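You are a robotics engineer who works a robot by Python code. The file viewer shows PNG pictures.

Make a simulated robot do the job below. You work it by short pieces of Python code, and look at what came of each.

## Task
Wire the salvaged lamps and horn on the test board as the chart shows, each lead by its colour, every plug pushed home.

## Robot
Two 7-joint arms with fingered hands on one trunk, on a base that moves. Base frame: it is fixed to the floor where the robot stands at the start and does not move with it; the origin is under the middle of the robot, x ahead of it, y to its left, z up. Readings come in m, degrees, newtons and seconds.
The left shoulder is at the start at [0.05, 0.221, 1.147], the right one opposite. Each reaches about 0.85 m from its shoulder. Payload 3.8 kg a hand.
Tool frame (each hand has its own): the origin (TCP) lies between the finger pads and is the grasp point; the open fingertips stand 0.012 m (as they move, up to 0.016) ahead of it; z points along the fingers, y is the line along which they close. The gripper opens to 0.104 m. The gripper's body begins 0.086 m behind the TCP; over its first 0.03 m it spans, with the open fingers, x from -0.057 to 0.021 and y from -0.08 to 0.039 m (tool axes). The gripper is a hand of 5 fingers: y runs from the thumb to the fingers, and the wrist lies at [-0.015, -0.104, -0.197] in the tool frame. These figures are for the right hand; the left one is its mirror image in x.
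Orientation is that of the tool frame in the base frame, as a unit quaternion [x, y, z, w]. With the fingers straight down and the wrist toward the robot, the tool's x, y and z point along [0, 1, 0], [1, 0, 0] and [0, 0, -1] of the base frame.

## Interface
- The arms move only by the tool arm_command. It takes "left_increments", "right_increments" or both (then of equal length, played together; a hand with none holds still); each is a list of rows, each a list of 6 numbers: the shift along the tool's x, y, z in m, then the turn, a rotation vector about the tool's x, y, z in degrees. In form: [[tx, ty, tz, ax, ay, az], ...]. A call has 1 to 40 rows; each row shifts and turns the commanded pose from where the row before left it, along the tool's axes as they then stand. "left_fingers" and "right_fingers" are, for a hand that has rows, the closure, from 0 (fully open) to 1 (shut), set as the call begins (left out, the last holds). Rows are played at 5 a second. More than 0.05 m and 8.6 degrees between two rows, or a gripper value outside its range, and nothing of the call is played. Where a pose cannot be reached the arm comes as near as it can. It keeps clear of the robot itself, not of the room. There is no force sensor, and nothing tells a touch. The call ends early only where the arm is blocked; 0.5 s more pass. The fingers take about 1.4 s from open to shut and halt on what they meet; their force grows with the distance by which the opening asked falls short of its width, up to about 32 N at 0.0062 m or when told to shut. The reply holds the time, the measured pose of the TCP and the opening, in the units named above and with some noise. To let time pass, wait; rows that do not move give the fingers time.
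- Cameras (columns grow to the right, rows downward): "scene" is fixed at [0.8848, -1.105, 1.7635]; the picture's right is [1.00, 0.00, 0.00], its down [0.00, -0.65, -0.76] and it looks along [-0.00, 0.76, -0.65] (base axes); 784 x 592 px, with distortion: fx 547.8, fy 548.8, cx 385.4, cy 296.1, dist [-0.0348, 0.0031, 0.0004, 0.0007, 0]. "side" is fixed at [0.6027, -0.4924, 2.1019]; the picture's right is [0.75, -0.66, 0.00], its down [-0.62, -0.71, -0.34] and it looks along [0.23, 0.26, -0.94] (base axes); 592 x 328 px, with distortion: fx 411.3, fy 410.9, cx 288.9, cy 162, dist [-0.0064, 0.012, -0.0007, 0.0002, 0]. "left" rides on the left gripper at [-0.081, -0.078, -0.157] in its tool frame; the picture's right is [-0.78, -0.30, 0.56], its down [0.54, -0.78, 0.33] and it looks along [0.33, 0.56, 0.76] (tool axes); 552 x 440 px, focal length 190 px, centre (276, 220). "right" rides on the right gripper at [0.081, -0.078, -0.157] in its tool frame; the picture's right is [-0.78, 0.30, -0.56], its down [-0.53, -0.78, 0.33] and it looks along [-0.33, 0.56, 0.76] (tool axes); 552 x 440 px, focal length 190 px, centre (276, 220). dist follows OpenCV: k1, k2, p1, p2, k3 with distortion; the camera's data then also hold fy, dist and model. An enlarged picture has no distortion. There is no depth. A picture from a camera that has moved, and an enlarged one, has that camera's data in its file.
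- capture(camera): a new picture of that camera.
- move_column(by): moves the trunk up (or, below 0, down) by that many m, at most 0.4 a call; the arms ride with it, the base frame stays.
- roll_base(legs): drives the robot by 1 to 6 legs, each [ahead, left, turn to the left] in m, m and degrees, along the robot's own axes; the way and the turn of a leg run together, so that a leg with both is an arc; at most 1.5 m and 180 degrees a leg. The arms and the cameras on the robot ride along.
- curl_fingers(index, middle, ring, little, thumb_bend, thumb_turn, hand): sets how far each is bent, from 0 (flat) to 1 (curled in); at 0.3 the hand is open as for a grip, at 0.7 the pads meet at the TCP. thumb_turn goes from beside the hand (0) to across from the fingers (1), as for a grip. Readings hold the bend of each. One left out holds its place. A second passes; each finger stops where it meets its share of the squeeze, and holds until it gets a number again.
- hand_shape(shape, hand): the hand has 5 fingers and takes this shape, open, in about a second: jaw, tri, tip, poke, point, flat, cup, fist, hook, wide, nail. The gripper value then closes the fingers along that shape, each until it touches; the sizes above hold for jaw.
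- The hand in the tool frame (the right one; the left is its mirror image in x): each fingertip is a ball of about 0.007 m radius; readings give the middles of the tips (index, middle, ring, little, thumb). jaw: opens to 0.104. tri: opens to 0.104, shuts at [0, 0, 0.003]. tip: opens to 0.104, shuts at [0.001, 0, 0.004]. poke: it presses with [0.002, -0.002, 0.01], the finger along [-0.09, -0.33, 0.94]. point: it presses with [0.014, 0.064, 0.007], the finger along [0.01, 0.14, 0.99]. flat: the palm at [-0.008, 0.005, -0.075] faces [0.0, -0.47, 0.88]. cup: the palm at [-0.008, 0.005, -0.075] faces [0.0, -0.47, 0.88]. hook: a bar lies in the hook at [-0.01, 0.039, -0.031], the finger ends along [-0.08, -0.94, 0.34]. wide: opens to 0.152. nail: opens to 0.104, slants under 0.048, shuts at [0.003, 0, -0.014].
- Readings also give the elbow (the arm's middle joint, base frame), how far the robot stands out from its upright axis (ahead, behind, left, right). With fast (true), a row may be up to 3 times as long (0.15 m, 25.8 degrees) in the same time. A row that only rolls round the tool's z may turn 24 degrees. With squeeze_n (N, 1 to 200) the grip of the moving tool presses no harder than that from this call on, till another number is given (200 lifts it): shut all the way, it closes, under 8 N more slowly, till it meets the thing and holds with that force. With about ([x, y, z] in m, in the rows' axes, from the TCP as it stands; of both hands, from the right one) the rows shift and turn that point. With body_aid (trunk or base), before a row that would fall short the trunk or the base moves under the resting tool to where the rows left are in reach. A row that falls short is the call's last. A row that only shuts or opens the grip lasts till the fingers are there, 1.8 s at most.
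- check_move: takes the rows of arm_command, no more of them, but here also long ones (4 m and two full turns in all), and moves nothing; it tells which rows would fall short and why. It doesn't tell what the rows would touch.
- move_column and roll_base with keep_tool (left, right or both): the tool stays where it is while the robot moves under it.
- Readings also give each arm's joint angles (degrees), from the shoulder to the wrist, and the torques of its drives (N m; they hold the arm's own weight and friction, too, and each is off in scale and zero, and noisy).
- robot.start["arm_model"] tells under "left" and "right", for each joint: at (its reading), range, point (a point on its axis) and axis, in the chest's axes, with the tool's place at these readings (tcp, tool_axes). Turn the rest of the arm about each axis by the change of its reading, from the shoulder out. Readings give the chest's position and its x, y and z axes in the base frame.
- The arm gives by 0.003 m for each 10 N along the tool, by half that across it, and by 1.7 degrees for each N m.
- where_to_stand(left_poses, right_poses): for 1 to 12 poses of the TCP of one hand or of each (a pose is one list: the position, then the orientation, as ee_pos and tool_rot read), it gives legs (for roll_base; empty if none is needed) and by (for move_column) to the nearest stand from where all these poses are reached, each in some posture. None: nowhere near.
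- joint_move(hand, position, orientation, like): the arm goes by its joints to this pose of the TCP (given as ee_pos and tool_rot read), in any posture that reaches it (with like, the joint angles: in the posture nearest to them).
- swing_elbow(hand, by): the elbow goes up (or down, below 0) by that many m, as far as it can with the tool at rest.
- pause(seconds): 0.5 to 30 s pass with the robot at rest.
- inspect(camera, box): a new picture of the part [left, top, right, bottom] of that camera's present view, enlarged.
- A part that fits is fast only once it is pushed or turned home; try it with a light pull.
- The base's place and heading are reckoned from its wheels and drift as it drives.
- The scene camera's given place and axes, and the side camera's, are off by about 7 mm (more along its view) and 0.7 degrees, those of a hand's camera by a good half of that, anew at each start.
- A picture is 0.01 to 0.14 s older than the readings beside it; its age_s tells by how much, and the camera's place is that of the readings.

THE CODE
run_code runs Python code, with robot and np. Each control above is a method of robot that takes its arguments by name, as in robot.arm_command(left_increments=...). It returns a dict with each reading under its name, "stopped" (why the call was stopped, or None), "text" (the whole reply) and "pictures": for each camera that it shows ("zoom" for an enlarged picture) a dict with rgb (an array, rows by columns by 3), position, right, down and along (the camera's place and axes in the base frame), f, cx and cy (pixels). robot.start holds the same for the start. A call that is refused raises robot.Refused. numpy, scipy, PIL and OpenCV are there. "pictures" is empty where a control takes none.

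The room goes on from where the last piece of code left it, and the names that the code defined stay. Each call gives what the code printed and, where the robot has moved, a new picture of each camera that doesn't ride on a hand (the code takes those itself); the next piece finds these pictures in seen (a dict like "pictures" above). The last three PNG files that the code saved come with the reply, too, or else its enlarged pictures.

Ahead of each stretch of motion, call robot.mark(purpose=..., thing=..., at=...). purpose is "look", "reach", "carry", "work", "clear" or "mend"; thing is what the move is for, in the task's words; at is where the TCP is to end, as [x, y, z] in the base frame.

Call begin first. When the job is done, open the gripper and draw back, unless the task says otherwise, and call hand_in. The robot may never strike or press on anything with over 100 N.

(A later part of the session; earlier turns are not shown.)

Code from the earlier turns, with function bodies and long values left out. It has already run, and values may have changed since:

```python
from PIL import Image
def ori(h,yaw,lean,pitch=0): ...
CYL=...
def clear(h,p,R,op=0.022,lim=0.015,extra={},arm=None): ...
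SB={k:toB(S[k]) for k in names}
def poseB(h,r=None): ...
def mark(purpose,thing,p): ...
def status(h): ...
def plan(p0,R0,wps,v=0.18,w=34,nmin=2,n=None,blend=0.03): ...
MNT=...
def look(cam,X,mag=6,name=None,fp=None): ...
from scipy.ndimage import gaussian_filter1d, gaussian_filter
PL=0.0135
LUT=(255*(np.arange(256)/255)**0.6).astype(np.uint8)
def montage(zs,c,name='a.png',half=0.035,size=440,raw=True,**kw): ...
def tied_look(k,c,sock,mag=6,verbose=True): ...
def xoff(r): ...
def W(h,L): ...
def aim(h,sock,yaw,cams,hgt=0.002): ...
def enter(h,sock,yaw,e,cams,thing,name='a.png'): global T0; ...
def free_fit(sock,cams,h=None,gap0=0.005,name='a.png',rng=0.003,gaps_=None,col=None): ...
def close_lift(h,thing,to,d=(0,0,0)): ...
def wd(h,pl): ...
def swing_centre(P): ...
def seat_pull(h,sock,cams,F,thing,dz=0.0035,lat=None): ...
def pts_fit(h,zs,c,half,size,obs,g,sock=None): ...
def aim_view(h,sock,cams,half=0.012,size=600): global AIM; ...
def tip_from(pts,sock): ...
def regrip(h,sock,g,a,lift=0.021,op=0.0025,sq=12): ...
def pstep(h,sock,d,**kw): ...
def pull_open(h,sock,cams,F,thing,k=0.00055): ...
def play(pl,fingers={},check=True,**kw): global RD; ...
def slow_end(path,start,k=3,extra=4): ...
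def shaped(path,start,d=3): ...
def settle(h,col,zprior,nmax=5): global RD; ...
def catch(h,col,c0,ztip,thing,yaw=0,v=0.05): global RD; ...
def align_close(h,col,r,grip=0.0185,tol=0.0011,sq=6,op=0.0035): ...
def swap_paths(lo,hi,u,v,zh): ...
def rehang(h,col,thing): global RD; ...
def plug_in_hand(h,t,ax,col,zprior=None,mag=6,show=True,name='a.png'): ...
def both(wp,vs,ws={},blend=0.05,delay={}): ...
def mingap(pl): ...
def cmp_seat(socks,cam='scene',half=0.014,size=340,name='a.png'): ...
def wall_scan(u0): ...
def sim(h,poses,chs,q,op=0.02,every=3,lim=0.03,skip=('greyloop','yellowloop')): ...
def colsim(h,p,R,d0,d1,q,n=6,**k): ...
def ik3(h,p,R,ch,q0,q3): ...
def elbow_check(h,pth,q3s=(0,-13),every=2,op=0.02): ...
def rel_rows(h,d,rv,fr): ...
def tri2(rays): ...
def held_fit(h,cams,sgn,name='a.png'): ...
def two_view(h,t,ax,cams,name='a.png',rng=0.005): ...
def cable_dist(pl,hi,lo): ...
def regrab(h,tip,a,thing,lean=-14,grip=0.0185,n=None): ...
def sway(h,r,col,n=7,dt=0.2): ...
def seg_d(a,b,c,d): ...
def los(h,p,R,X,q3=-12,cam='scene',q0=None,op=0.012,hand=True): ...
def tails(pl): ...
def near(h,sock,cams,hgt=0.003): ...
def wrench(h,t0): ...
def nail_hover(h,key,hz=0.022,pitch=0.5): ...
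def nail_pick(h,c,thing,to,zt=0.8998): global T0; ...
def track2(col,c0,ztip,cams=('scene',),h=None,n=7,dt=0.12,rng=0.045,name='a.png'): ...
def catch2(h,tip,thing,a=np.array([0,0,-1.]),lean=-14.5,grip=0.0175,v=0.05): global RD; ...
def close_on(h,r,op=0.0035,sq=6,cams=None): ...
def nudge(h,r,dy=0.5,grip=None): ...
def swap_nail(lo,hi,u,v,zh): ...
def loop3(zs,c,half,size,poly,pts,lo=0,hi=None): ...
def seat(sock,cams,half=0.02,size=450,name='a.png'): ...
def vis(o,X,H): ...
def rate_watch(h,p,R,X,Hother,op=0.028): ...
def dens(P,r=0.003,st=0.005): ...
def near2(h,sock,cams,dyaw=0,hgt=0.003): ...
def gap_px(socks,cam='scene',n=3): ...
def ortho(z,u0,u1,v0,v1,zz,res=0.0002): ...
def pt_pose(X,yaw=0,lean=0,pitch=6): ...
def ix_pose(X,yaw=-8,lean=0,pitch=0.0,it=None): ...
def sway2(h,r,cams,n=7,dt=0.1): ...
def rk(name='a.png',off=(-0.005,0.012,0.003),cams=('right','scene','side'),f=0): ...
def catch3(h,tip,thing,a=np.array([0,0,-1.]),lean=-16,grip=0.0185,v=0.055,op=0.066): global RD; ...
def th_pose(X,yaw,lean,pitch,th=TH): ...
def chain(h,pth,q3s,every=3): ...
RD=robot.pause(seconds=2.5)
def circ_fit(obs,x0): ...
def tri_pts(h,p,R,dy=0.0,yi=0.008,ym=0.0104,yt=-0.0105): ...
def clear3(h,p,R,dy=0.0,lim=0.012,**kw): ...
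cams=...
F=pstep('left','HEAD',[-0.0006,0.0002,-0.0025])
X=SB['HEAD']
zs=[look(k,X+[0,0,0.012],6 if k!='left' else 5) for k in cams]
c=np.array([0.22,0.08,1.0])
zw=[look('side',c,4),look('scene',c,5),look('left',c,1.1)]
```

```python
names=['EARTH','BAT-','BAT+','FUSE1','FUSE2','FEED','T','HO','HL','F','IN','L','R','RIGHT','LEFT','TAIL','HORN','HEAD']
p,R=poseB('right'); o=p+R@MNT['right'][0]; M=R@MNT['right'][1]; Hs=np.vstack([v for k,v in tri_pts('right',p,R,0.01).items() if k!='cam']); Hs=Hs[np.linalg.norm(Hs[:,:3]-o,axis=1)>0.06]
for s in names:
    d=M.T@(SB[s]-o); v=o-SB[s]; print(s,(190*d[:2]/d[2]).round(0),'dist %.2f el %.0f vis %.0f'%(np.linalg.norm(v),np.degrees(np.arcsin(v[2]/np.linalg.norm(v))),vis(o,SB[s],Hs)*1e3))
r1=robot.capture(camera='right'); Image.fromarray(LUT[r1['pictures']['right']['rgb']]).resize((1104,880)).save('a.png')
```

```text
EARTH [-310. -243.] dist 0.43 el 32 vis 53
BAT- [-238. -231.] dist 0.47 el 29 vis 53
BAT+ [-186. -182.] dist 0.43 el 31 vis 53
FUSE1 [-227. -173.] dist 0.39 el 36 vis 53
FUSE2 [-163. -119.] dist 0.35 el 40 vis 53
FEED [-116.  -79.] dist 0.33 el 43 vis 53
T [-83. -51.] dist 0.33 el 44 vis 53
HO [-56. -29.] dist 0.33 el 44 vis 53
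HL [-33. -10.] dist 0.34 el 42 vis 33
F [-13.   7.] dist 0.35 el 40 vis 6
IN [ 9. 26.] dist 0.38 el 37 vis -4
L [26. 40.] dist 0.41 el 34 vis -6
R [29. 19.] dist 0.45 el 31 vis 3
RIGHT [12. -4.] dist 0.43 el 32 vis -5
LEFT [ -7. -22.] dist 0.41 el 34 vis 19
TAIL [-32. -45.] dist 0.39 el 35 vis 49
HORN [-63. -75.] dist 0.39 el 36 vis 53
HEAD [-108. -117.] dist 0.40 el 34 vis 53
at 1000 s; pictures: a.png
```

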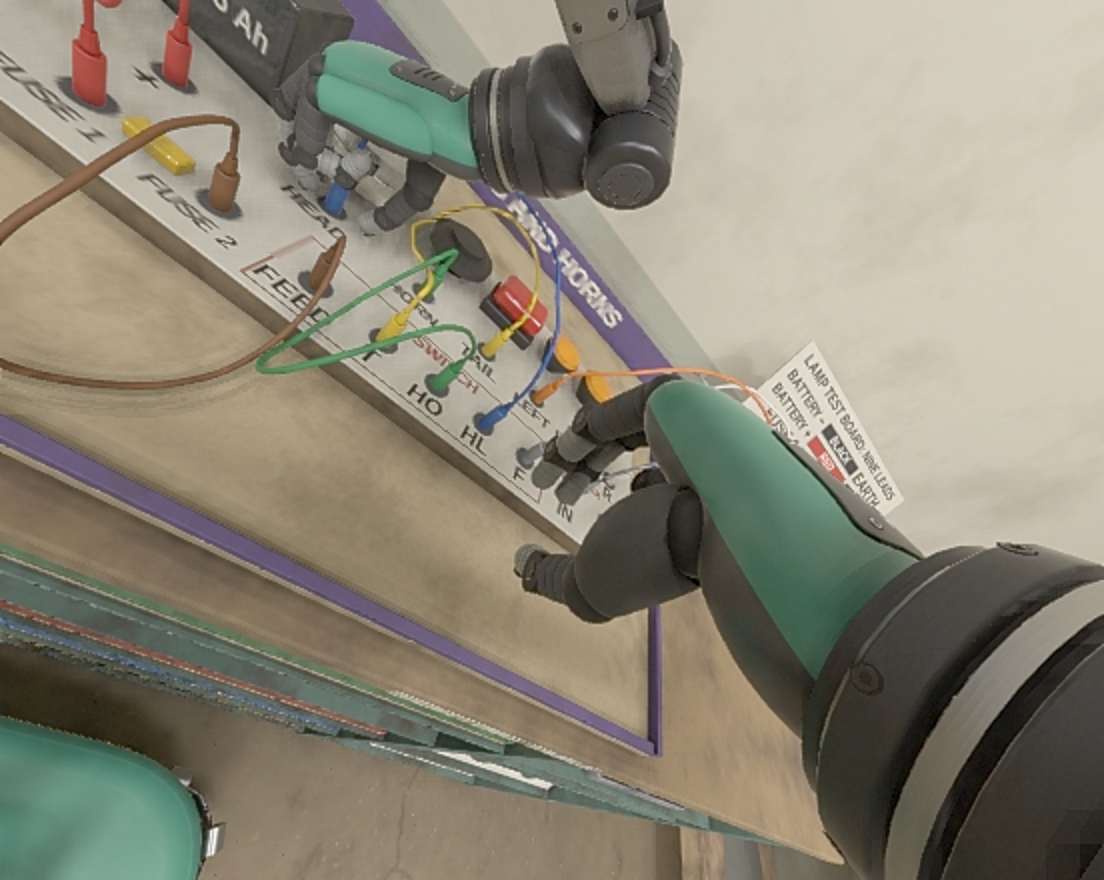

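```python
def cmp_tied(socks,cam,half=0.014,size=340,name='a.png'):
    tiles=[]
    for s in socks:
        X=SB[s]; z=tied_look(cam,X+[0,0,0.005],s,6,True)
        montage([z],X+[0,0,0.005],name='tmp.png',half=half,size=size,plugs=[(X-[0,0,PL],np.array([0,0,-1.]))],socks=[X]); tiles.append(np.array(Image.open('tmp.png')))
    Image.fromarray(np.hstack(tiles)).save(name)
    import os; os.remove('tmp.png')
cmp_tied(['F','HL','HO','LEFT'],'right',size=380,name='a.png')
cmp_tied(['FUSE2','FEED','FUSE1','BAT+'],'right',size=380,name='b.png',half=0.018)
print(gap_px(['F','HL','HO','T','FEED','FUSE2','FUSE1','BAT+','LEFT','TAIL','HORN'],cam='right'))
```

```text
right [0.3 0. ] 70; right [ 0.2 -0.1] 73; right [ 0.2 -0.2] 72; right [0.1 0.3] 56; right [ 0.5 -0.8] 72; right [ 0.4 -0.6] 67; right [ 0.8 -1.1] 74; right [ 0.5 -1.1] 71; {'F': 1.06, 'HL': 0.2, 'HO': 0.15, 'T': 0.13, 'FEED': 0.43, 'FUSE2': 0.26, 'FUSE1': 0.22, 'BAT+': 0.1, 'LEFT': 0.63, 'TAIL': 0.7, 'HORN': 0.64}
at 1000 s; pictures: a.png, b.png
```

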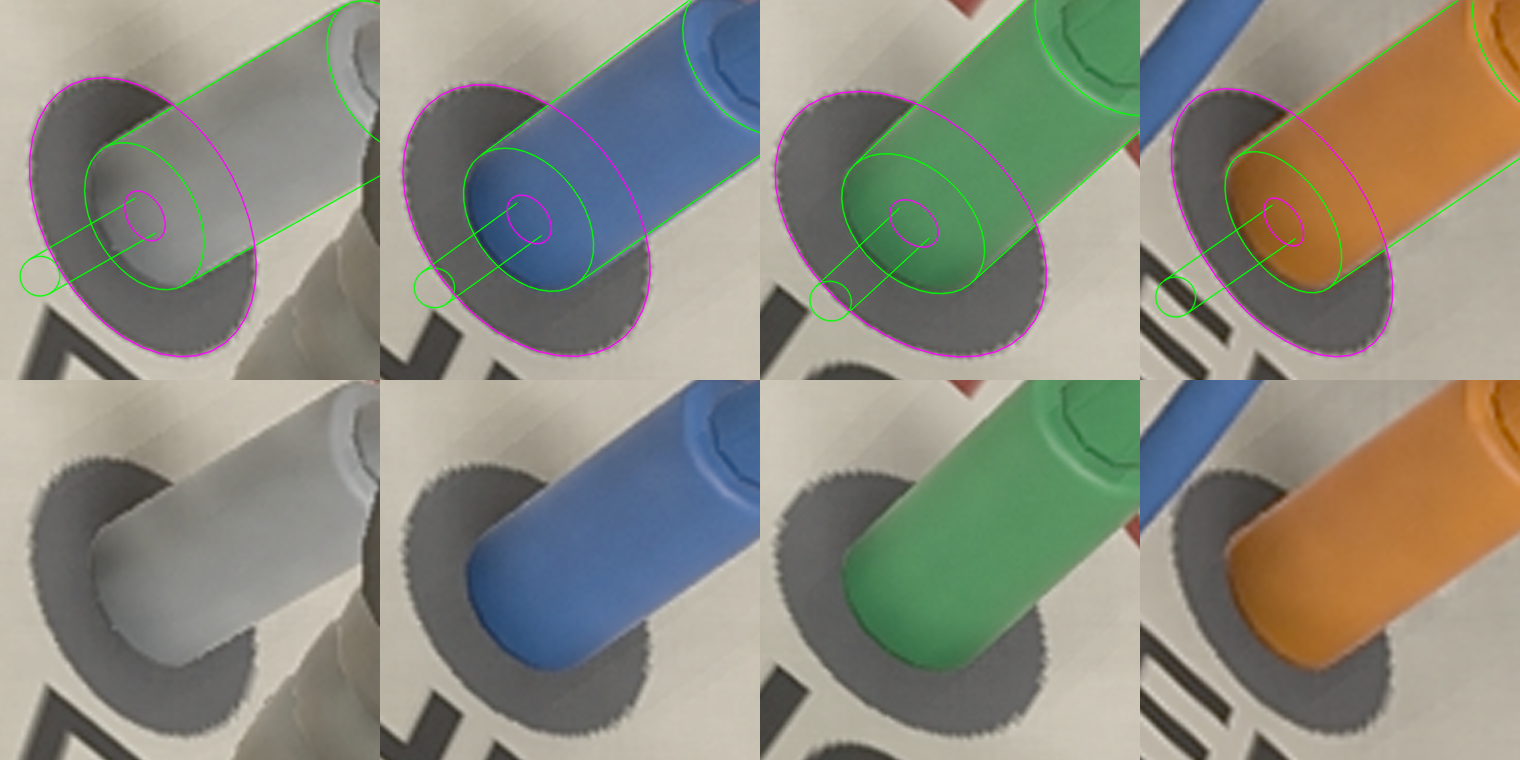

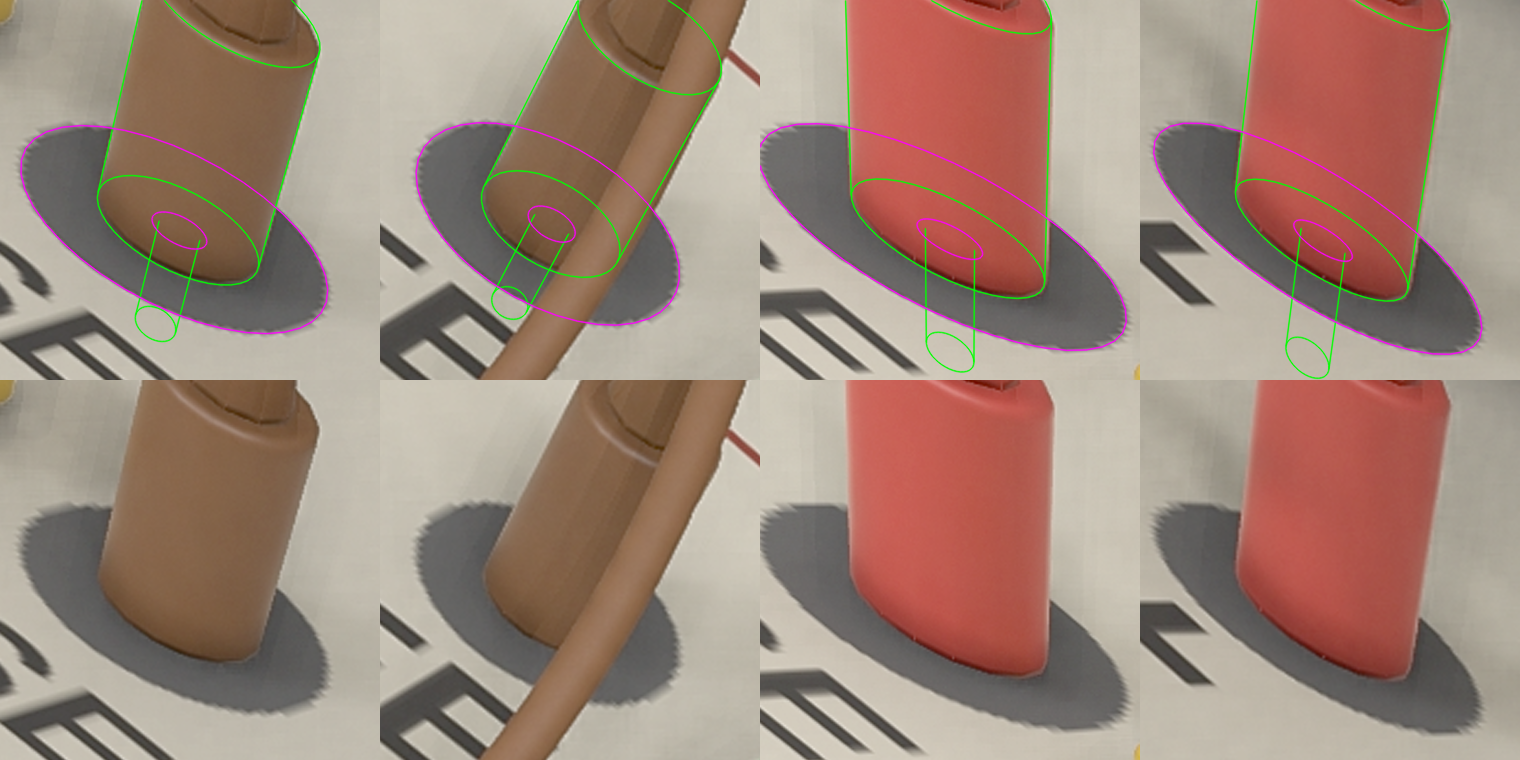

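```python
pl0,Rl0=poseB('left')
wp={'left':[(pl0+[-0.002,-0.004,0.045],Rl0),(np.array([0.166,0.058,1.04]),ori('left',88,-8,3)),(np.array([0.16,0.03,1.11]),ori('left',68,-8,2))],
    'right':W('right',[((0.53,-0.122,1.0),(6,4,3)),((0.66,-0.135,1.02),(12,10,4)),((0.78,-0.19,1.06),(18,12,5))])}
pL=plan(*poseB('left'),wp['left'],v=0.08,w=30,blend=0.03); pR=plan(*poseB('right'),wp['right'],v=0.15,w=30,blend=0.05)
n=max(len(pL),len(pR)); pL=plan(*poseB('left'),wp['left'],v=0.08,w=30,blend=0.03,n=n); pl={'left':pL,'right':pR+[pR[-1]]*(n-len(pR))}; print(n); m=mingap(pl)
print([[(float(c[0]),)+c[1:] for c in clear3('left',*x,0.0105,lim=0.012)[:2]] for x in pl['left'][:9]]); print([clear('right',*x,0.104,lim=0.03)[:1] for x in pl['right'][::2]])
print([los('right',*pR[-1],SB[s]+[0,0,0.005],q3=-105,q0=[88,113,-105,129,41,-37,20],op=0.104) for s in('EARTH','HL','L')])
if m>0.04:
    mark('clear','blue lead plug in HEAD',pL[-1][0]); print(play(pl,fingers={'right':0.0})); status('left'); status('right')
    c=np.array([0.22,0.07,1.03]); zw=[look('scene',c,5),look('left',c,1.1)]
    montage(zw,c,name='a.png',half=0.15,size=620,raw=False)
```

```text
17
min gap 0.121 dist [0.3, 0.33, 0.37, 0.42, 0.47, 0.53, 0.59, 0.64, 0.66]
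[[(1.8, 'idx', 'plugHEAD'), (1.8, 'idxtip', 'plugHEAD')], [(1.9, 'idx', 'plugHEAD'), (1.9, 'idxtip', 'plugHEAD')], [(2.0, 'idx', 'plugHEAD'), (2.0, 'idxtip', 'plugHEAD')], [(7.9, 'idx', 'plugHEAD'), (7.9, 'idxtip', 'plugHEAD')], [], [], [], [], []]
[[], [], [], [], [], [], [], [], []]
[(156, 2), (60, 2), (36, 4)]
CHECK 17 right hand would fall short: row 1, 2, 3, 4, 5, 6, 7, 8, 9, 10, 11, 12, 13, 14, 15, 16, 17 (row 1: joint 4 at its end (1 is at the shoulder); short by 0.006 m and 0.0 degrees; another posture of the arm reaches the last pose; with body_aid the robot looks for a place from which the rows are in reach)
left 
False
left p [0.1698 0.0782 0.9318] q [80.2, -0.9, -102.5, 44.8, 62.0, -102.0, 144.5] elb [ 0.073 -0.186  1.217] op 0.0289 tips [-0.009, 0.0219, 0.004] [-0.0001, -0.0222, 0.0032] stop None
right p [ 0.3735 -0.1236  1.0149] q [81.2, 51.5, -102.7, 143.8, 20.6, -92.7, 91.1] elb [ 0.697 -0.272  1.235] op 0.0258 tips [0.0081, 0.0209, 0.0026] [0.0003, -0.0225, 0.0024] stop None
at 1000 s; pictures: scene, side, a.png
```

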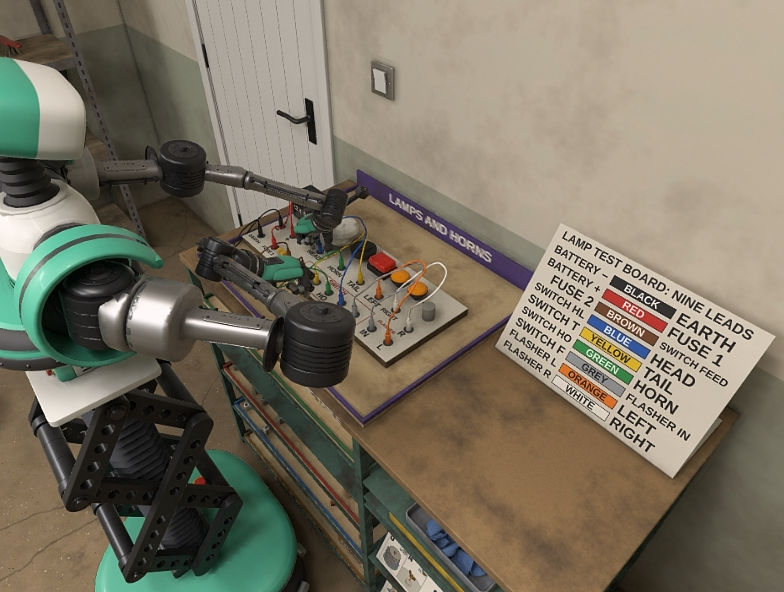

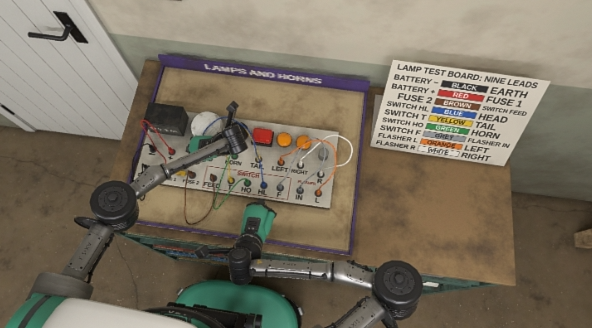

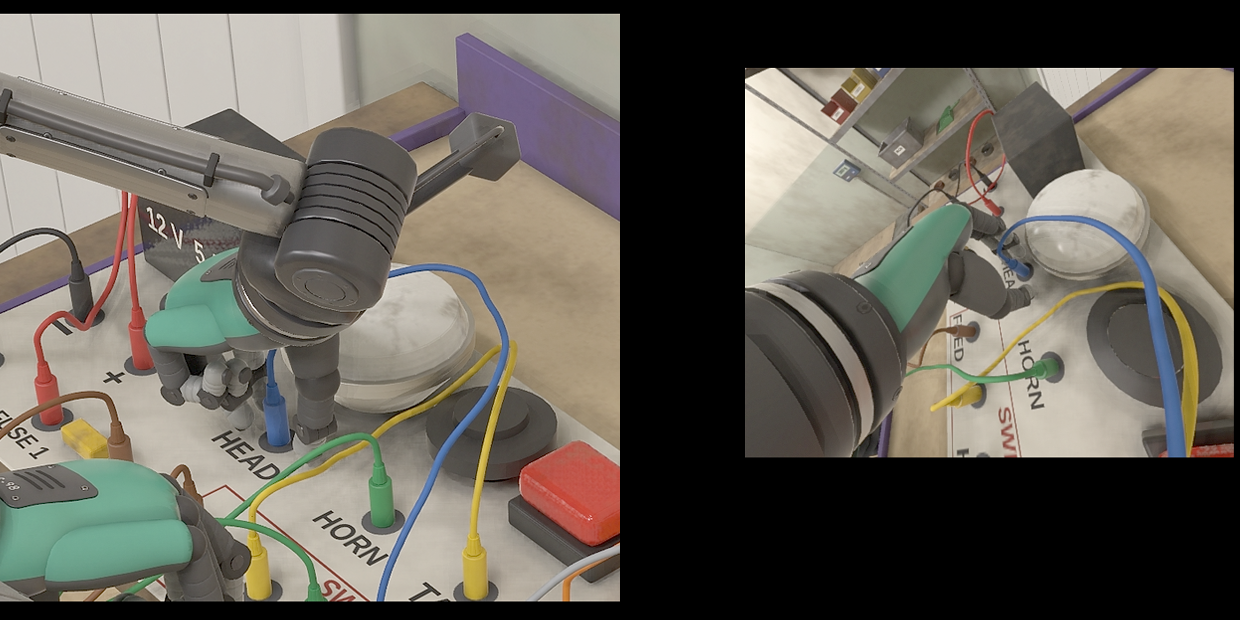

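```python
wp={'left':[(pl0+[-0.006,-0.003,0.045],Rl0),(np.array([0.163,0.058,1.04]),ori('left',88,-8,3)),(np.array([0.16,0.03,1.11]),ori('left',68,-8,2))],
    'right':W('right',[((0.41,-0.116,0.99),(3,6,5)),((0.54,-0.115,0.975),(6,5,0)),((0.67,-0.13,1.0),(12,10,3)),((0.78,-0.19,1.06),(18,12,5))])}
pR=plan(*poseB('right'),wp['right'],v=0.15,w=30,blend=0.04); n=len(pR); pL=plan(*poseB('left'),wp['left'],v=0.08,w=30,blend=0.03,n=n); n=max(n,len(pL)); pl={'left':pL,'right':pR+[pR[-1]]*(n-len(pR))}; print(n,wd('right',pR[::2])[1]); m=mingap(pl)
print([[(float(c[0]),)+c[1:] for c in clear3('left',*x,0.0105,lim=0.012)[:1]] for x in pl['left'][:9]]); print([clear('right',*x,0.104,lim=0.03)[:1] for x in pl['right'][::2]])
if m>0.04:
    mark('clear','blue lead plug in HEAD',pL[-1][0]); print(play(pl,fingers={'right':0.0})); status('left'); status('right')
    c=np.array([0.22,0.07,1.03]); zw=[look('scene',c,5),look('left',c,1.1)]
    montage(zw,c,name='a.png',half=0.15,size=620,raw=False)
```

```text
17 [0.253, 0.261, 0.263, 0.278, 0.287, 0.304, 0.317, 0.338, 0.348]
min gap 0.120 dist [0.3, 0.32, 0.37, 0.42, 0.48, 0.54, 0.59, 0.64, 0.66]
[[(2.0, 'idx', 'plugHEAD')], [(2.7, 'idx', 'plugHEAD')], [(3.8, 'idx', 'plugHEAD')], [(9.8, 'idx', 'plugHEAD')], [], [], [], [], []]
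[[], [], [], [], [], [], [], [], []]
True
left p [0.1592 0.029  1.1102] q [107.6, 23.0, -105.7, 94.8, 71.9, -103.7, 138.4] elb [-0.046 -0.196  1.352] op 0.0286 tips [-0.0092, 0.0219, 0.0042] [-0.0001, -0.0222, 0.0032] stop None
right p [ 0.7819 -0.1913  1.0599] q [84.3, 129.8, -92.8, 123.2, 101.5, -37.4, -35.0] elb [ 0.725 -0.635  1.304] op 0.1025 tips [0.0079, 0.0553, 0.0044] [-0.0004, -0.0586, 0.0011] stop None
at 1004 s; pictures: scene, side, a.png
```

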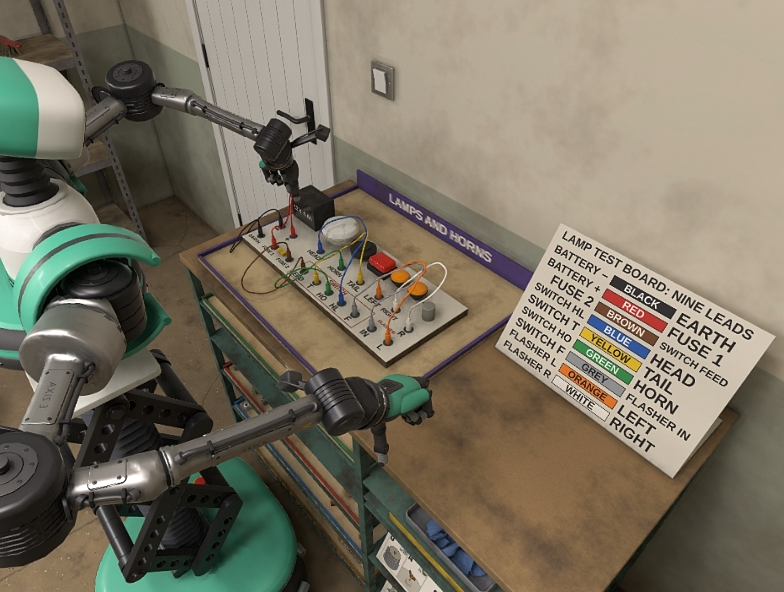

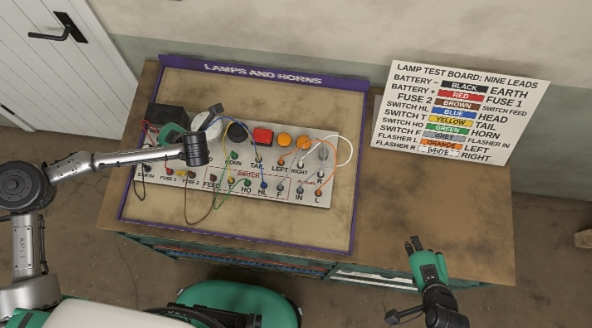

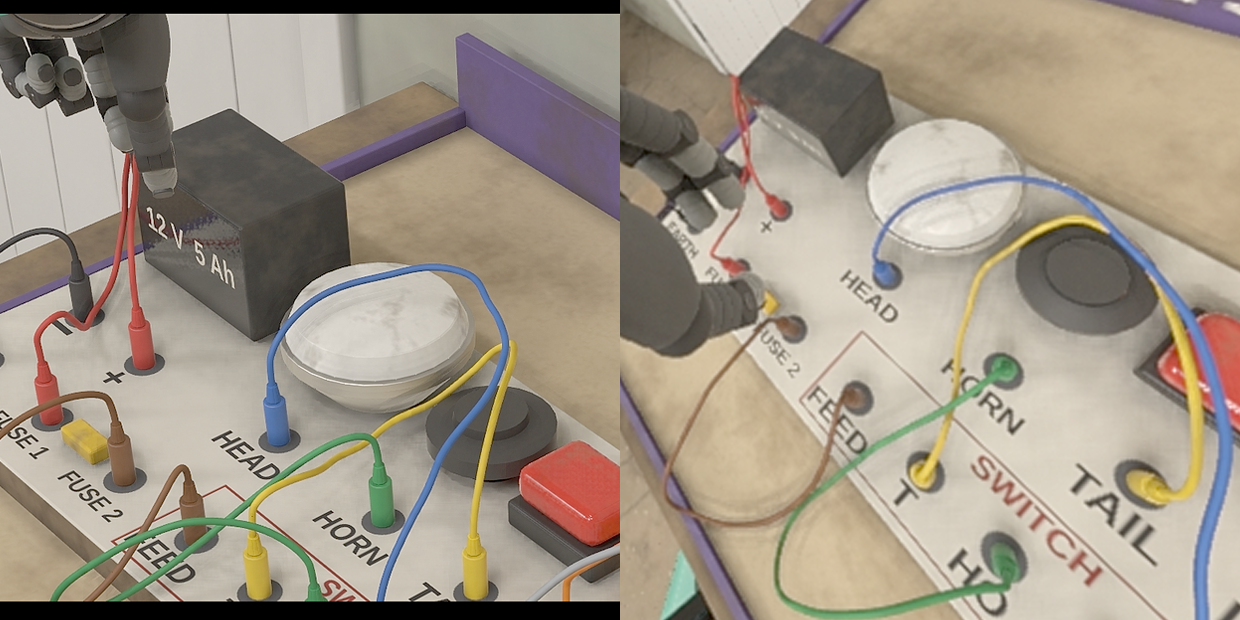

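```python
print(gap_px(names,n=5))
rows_=[]
for grp in (names[:6],names[6:12],names[12:]):
    cmp_seat(grp,name='t1.png',size=260,half=0.015); rows_.append(np.array(Image.open('t1.png'))[:260])
import os; os.remove('t1.png')
Image.fromarray(np.vstack(rows_)).save('a.png')
z1=robot.inspect(camera='scene',box=[215,165,485,369])['pictures']['zoom']['rgb']; z2=robot.inspect(camera='scene',box=[485,215,784,485])['pictures']['zoom']['rgb']
Image.fromarray(LUT[z1]).resize((1400,int(1400*z1.shape[0]/z1.shape[1])),Image.LANCZOS).save('b.png'); Image.fromarray(LUT[z2]).save('c.png')
```

```text
{'EARTH': 0.11, 'BAT-': 2.06, 'BAT+': -0.11, 'FUSE1': 0.03, 'FUSE2': 0.03, 'FEED': -0.05, 'T': 0.79, 'HO': 0.15, 'HL': 0.02, 'F': 1.07, 'IN': 0.86, 'L': 0.8, 'R': 0.61, 'RIGHT': 0.72, 'LEFT': 0.7, 'TAIL': 0.83, 'HORN': 0.05, 'HEAD': 0.28}
at 1004 s; pictures: a.png, b.png, c.png
```

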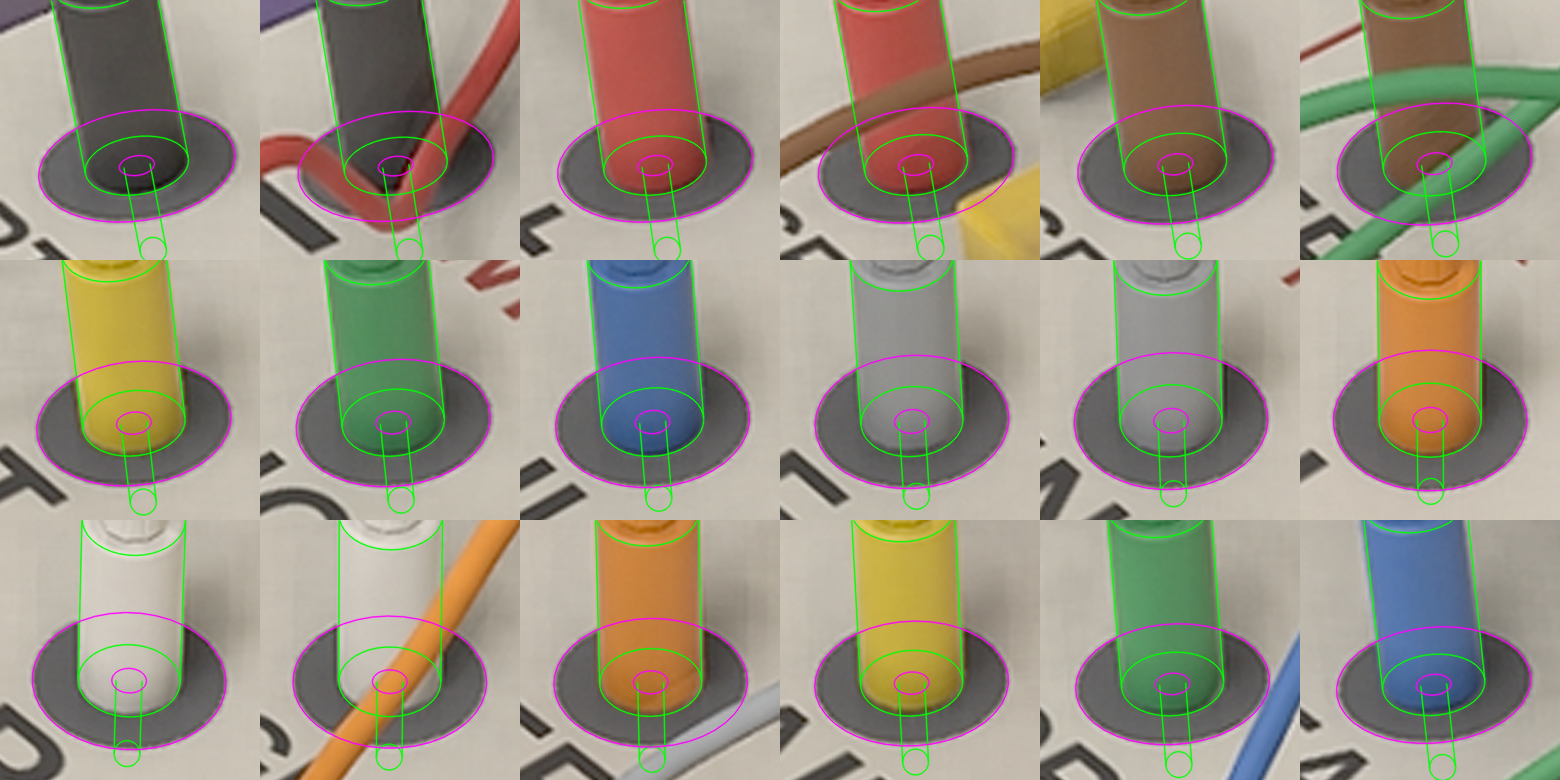

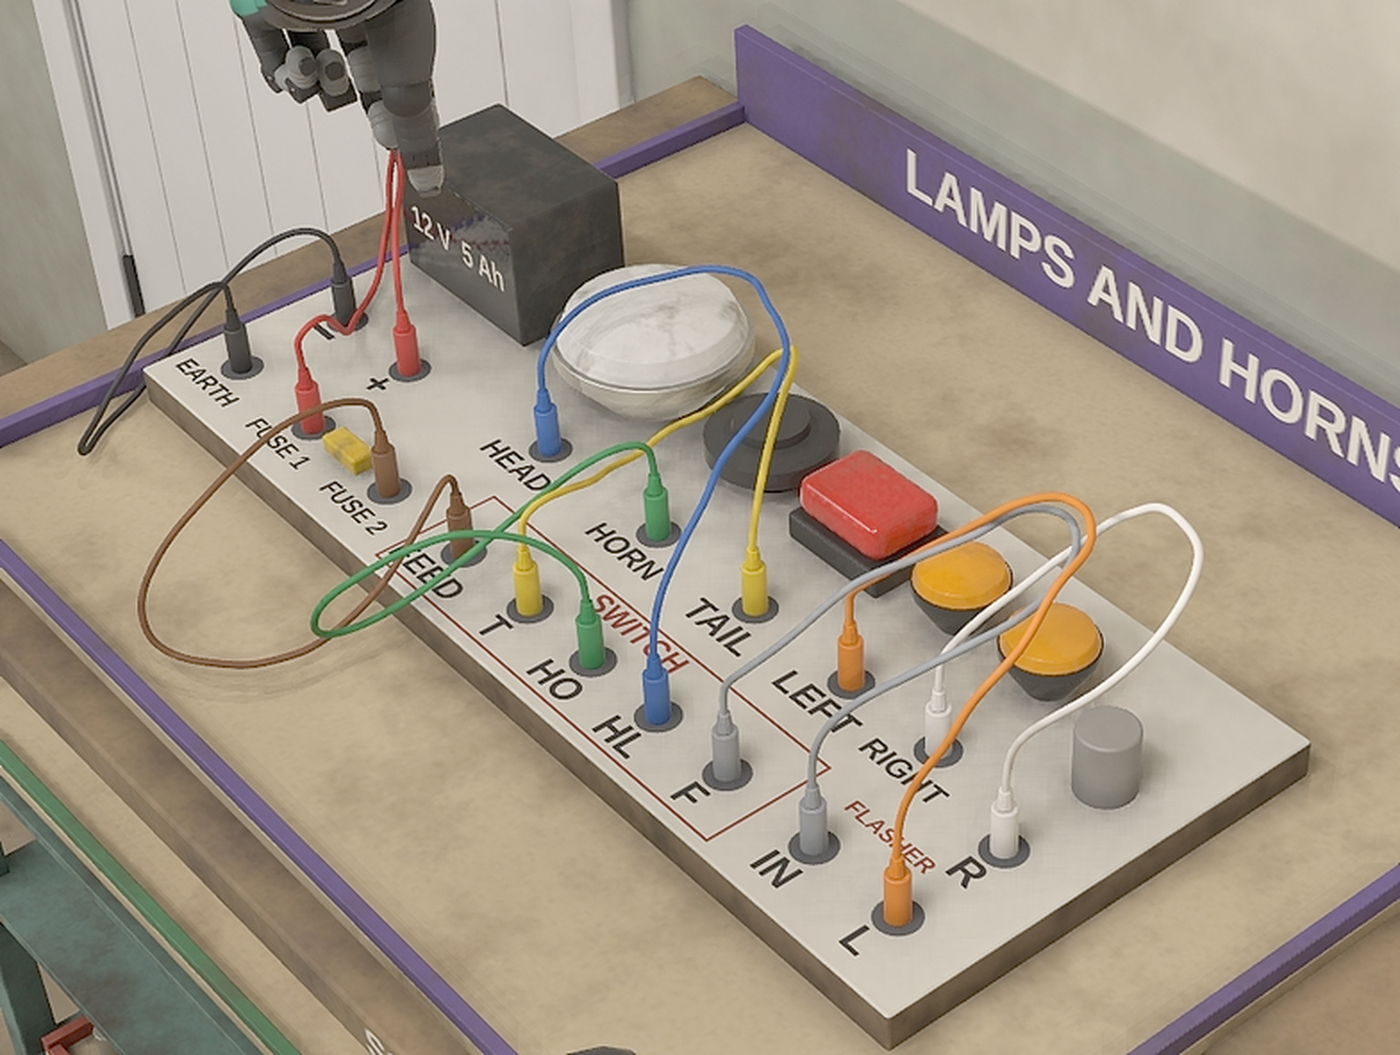

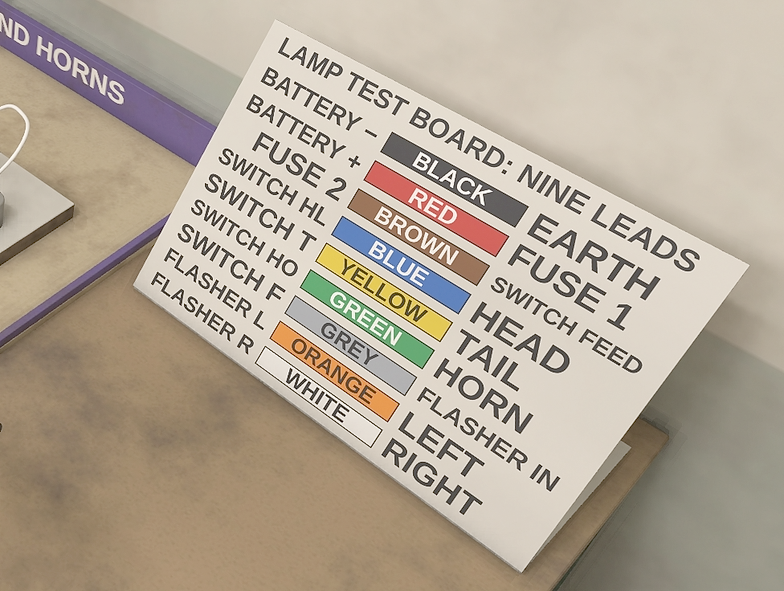

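```python
st=poseB('left'); pL=plan(*st,W('left',[((0.125,-0.02,1.165),(42,-8,0)),((0.02,-0.10,1.19),(8,-8,0))]),v=0.12,w=34,blend=0.05); print(len(pL),wd('left',pL[::3])[1])
mark('clear','wired test board',pL[-1][0]); print(play({'left':pL},fingers={'left':0.0})); status('left'); status('right')
tiles=[]
for s in('EARTH','BAT-','BAT+','FEED','F','IN'):
    X=SB[s]; z=look('scene',X+[0,0,0.018],6); montage([z],X+[0,0,0.018],name='t1.png',half=0.022,size=270,plugs=[(X-[0,0,PL],np.array([0,0,-1.]))],socks=[X]); tiles.append(np.array(Image.open('t1.png')))
os.remove('t1.png'); Image.fromarray(np.hstack(tiles)).save('a.png')
cmp_tied(['BAT-','BAT+','EARTH','HEAD'],'left',size=380,name='b.png',half=0.02)
print(gap_px(['BAT-','BAT+','EARTH'],cam='left'))
```

```text
12 [0.46, 0.399, 0.329, 0.288]
True
left p [ 0.0205 -0.0991  1.1896] q [120.2, 85.4, -97.0, 137.0, 78.4, -78.2, 63.7] elb [-0.246 -0.422  1.301] op 0.0953 tips [-0.0085, 0.0583, 0.0028] [0.0002, -0.0597, 0.001] stop None
right p [ 0.782  -0.1913  1.0596] q [84.3, 129.7, -92.7, 123.2, 101.4, -37.5, -34.9] elb [ 0.725 -0.633  1.303] op 0.1025 tips [0.0079, 0.0553, 0.0044] [-0.0004, -0.0586, 0.0011] stop None
left [-1.7 -0.4] 60; left [-1.6 -0.1] 71; left [-1.6 -0.1] 69; left [-1.5 -0. ] 70; {'BAT-': 0.72, 'BAT+': 0.29, 'EARTH': 0.27}
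at 1012 s; pictures: scene, side, a.png, b.png
```

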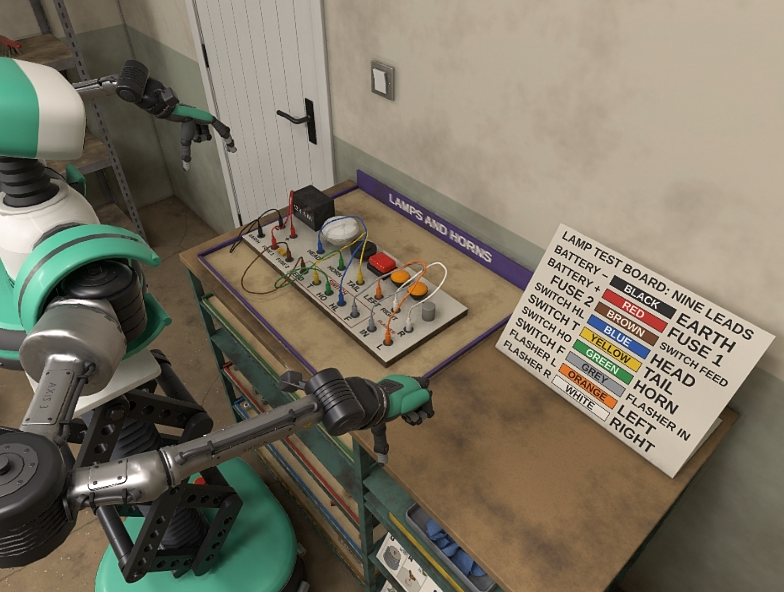

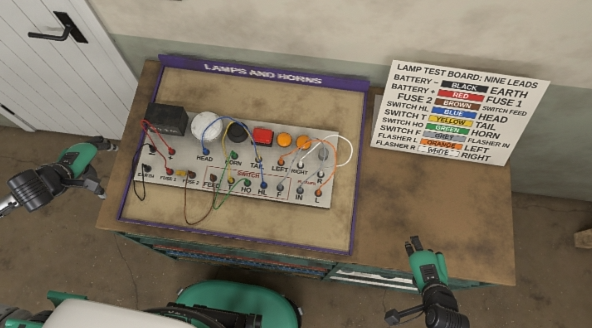

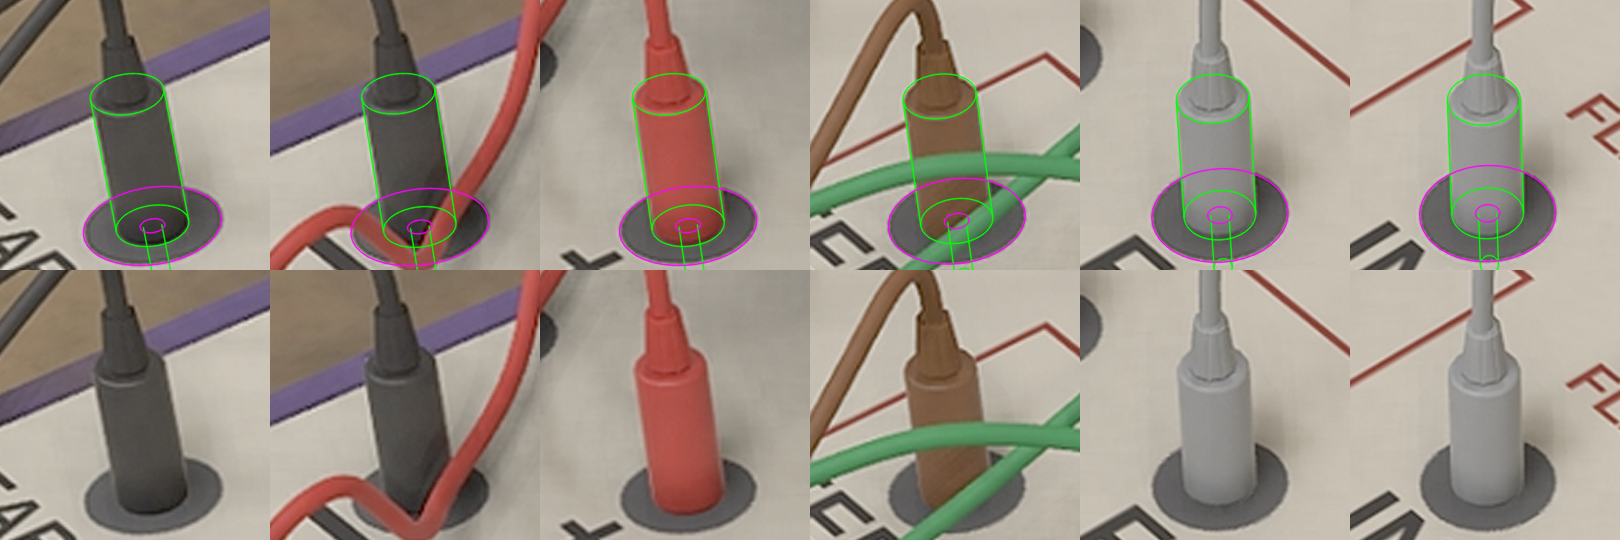

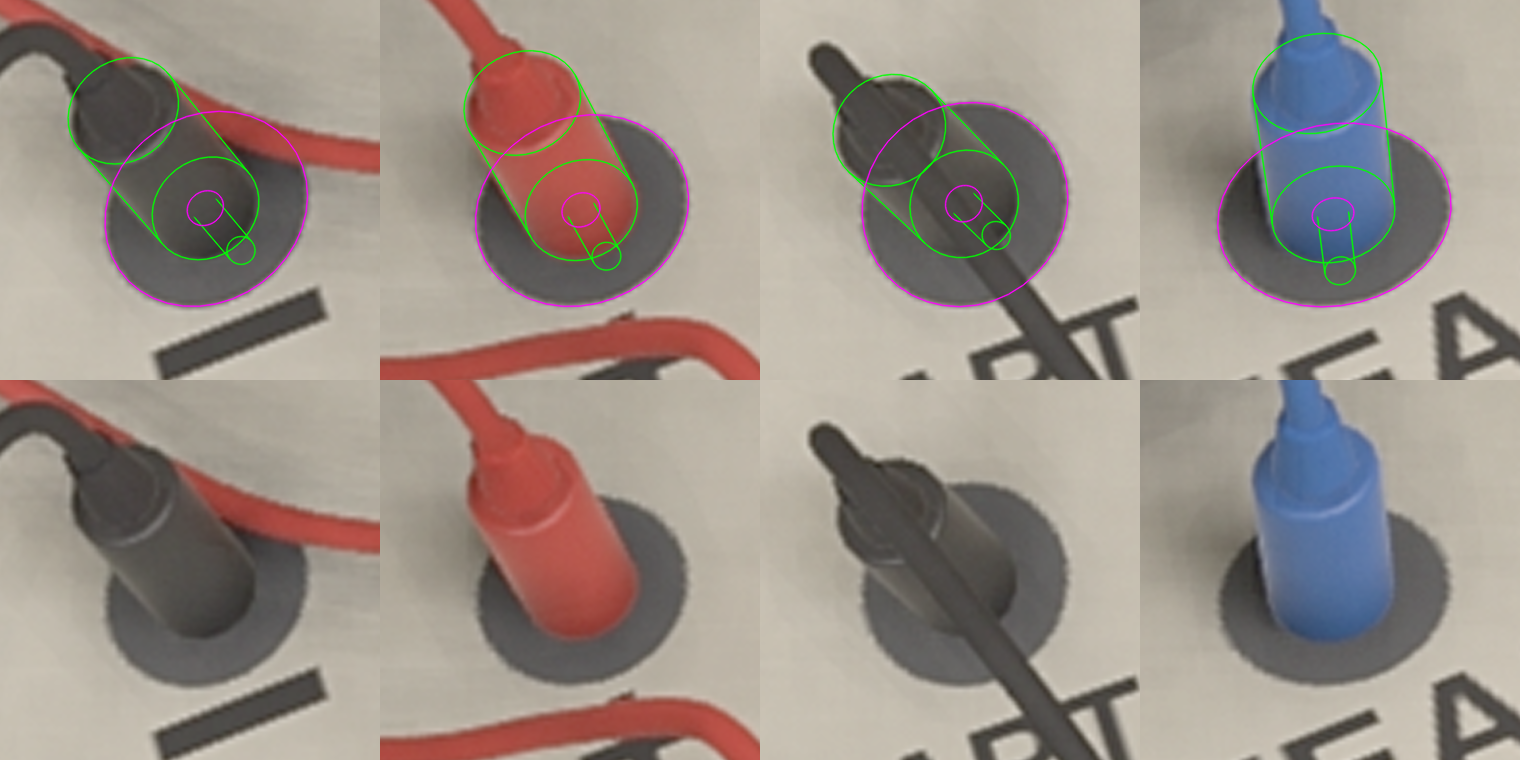

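```python
a0_=robot.start['pictures']['scene']['rgb']; a1_=robot.capture(camera='scene')['pictures']['scene']['rgb']
d_=np.abs(gaussian_filter(a0_.astype(np.float32),(0.7,0.7,0))-gaussian_filter(a1_.astype(np.float32),(0.7,0.7,0))).max(2)
Image.fromarray(np.hstack([a0_,np.repeat(np.clip(d_*4,0,255).astype(np.uint8)[...,None],3,2)])).save('a.png')
print(RD['left_opening'],RD['right_opening'])
```

```text
0.0953 0.1025
at 1014 s; pictures: a.png
```

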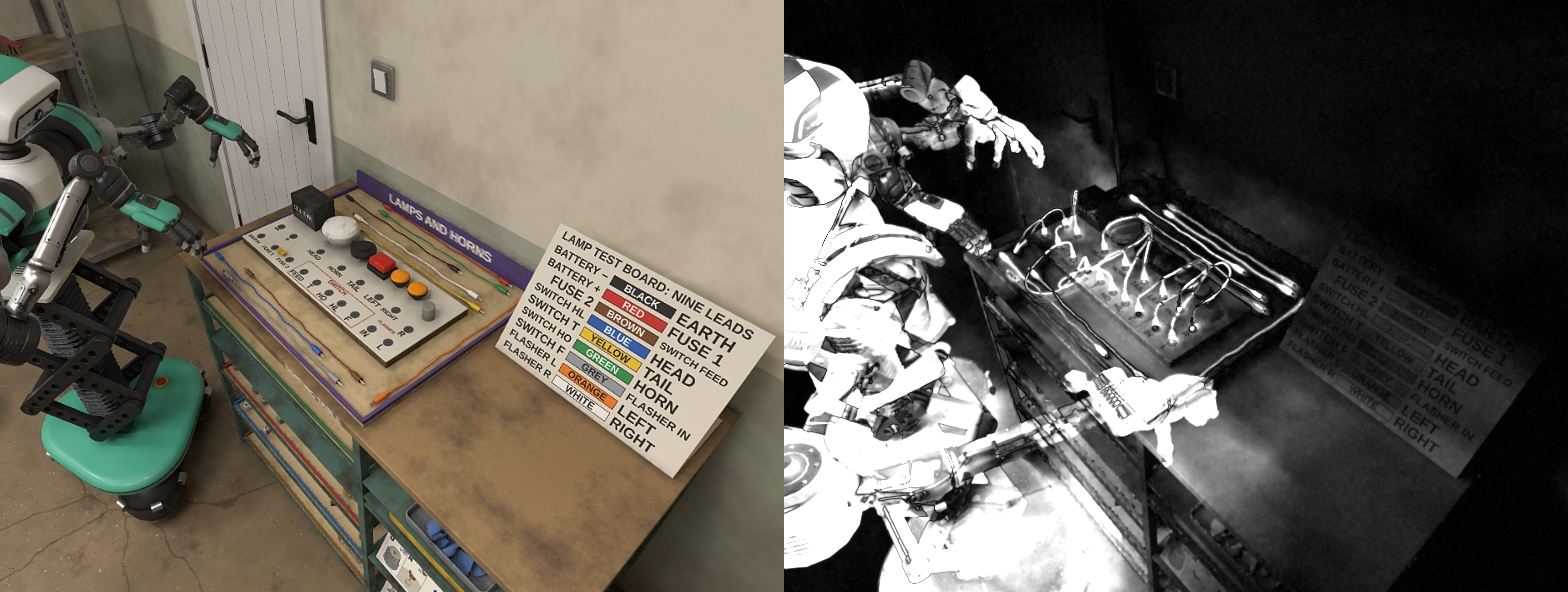

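Request:
hand_in()

```text
Handed in.
```

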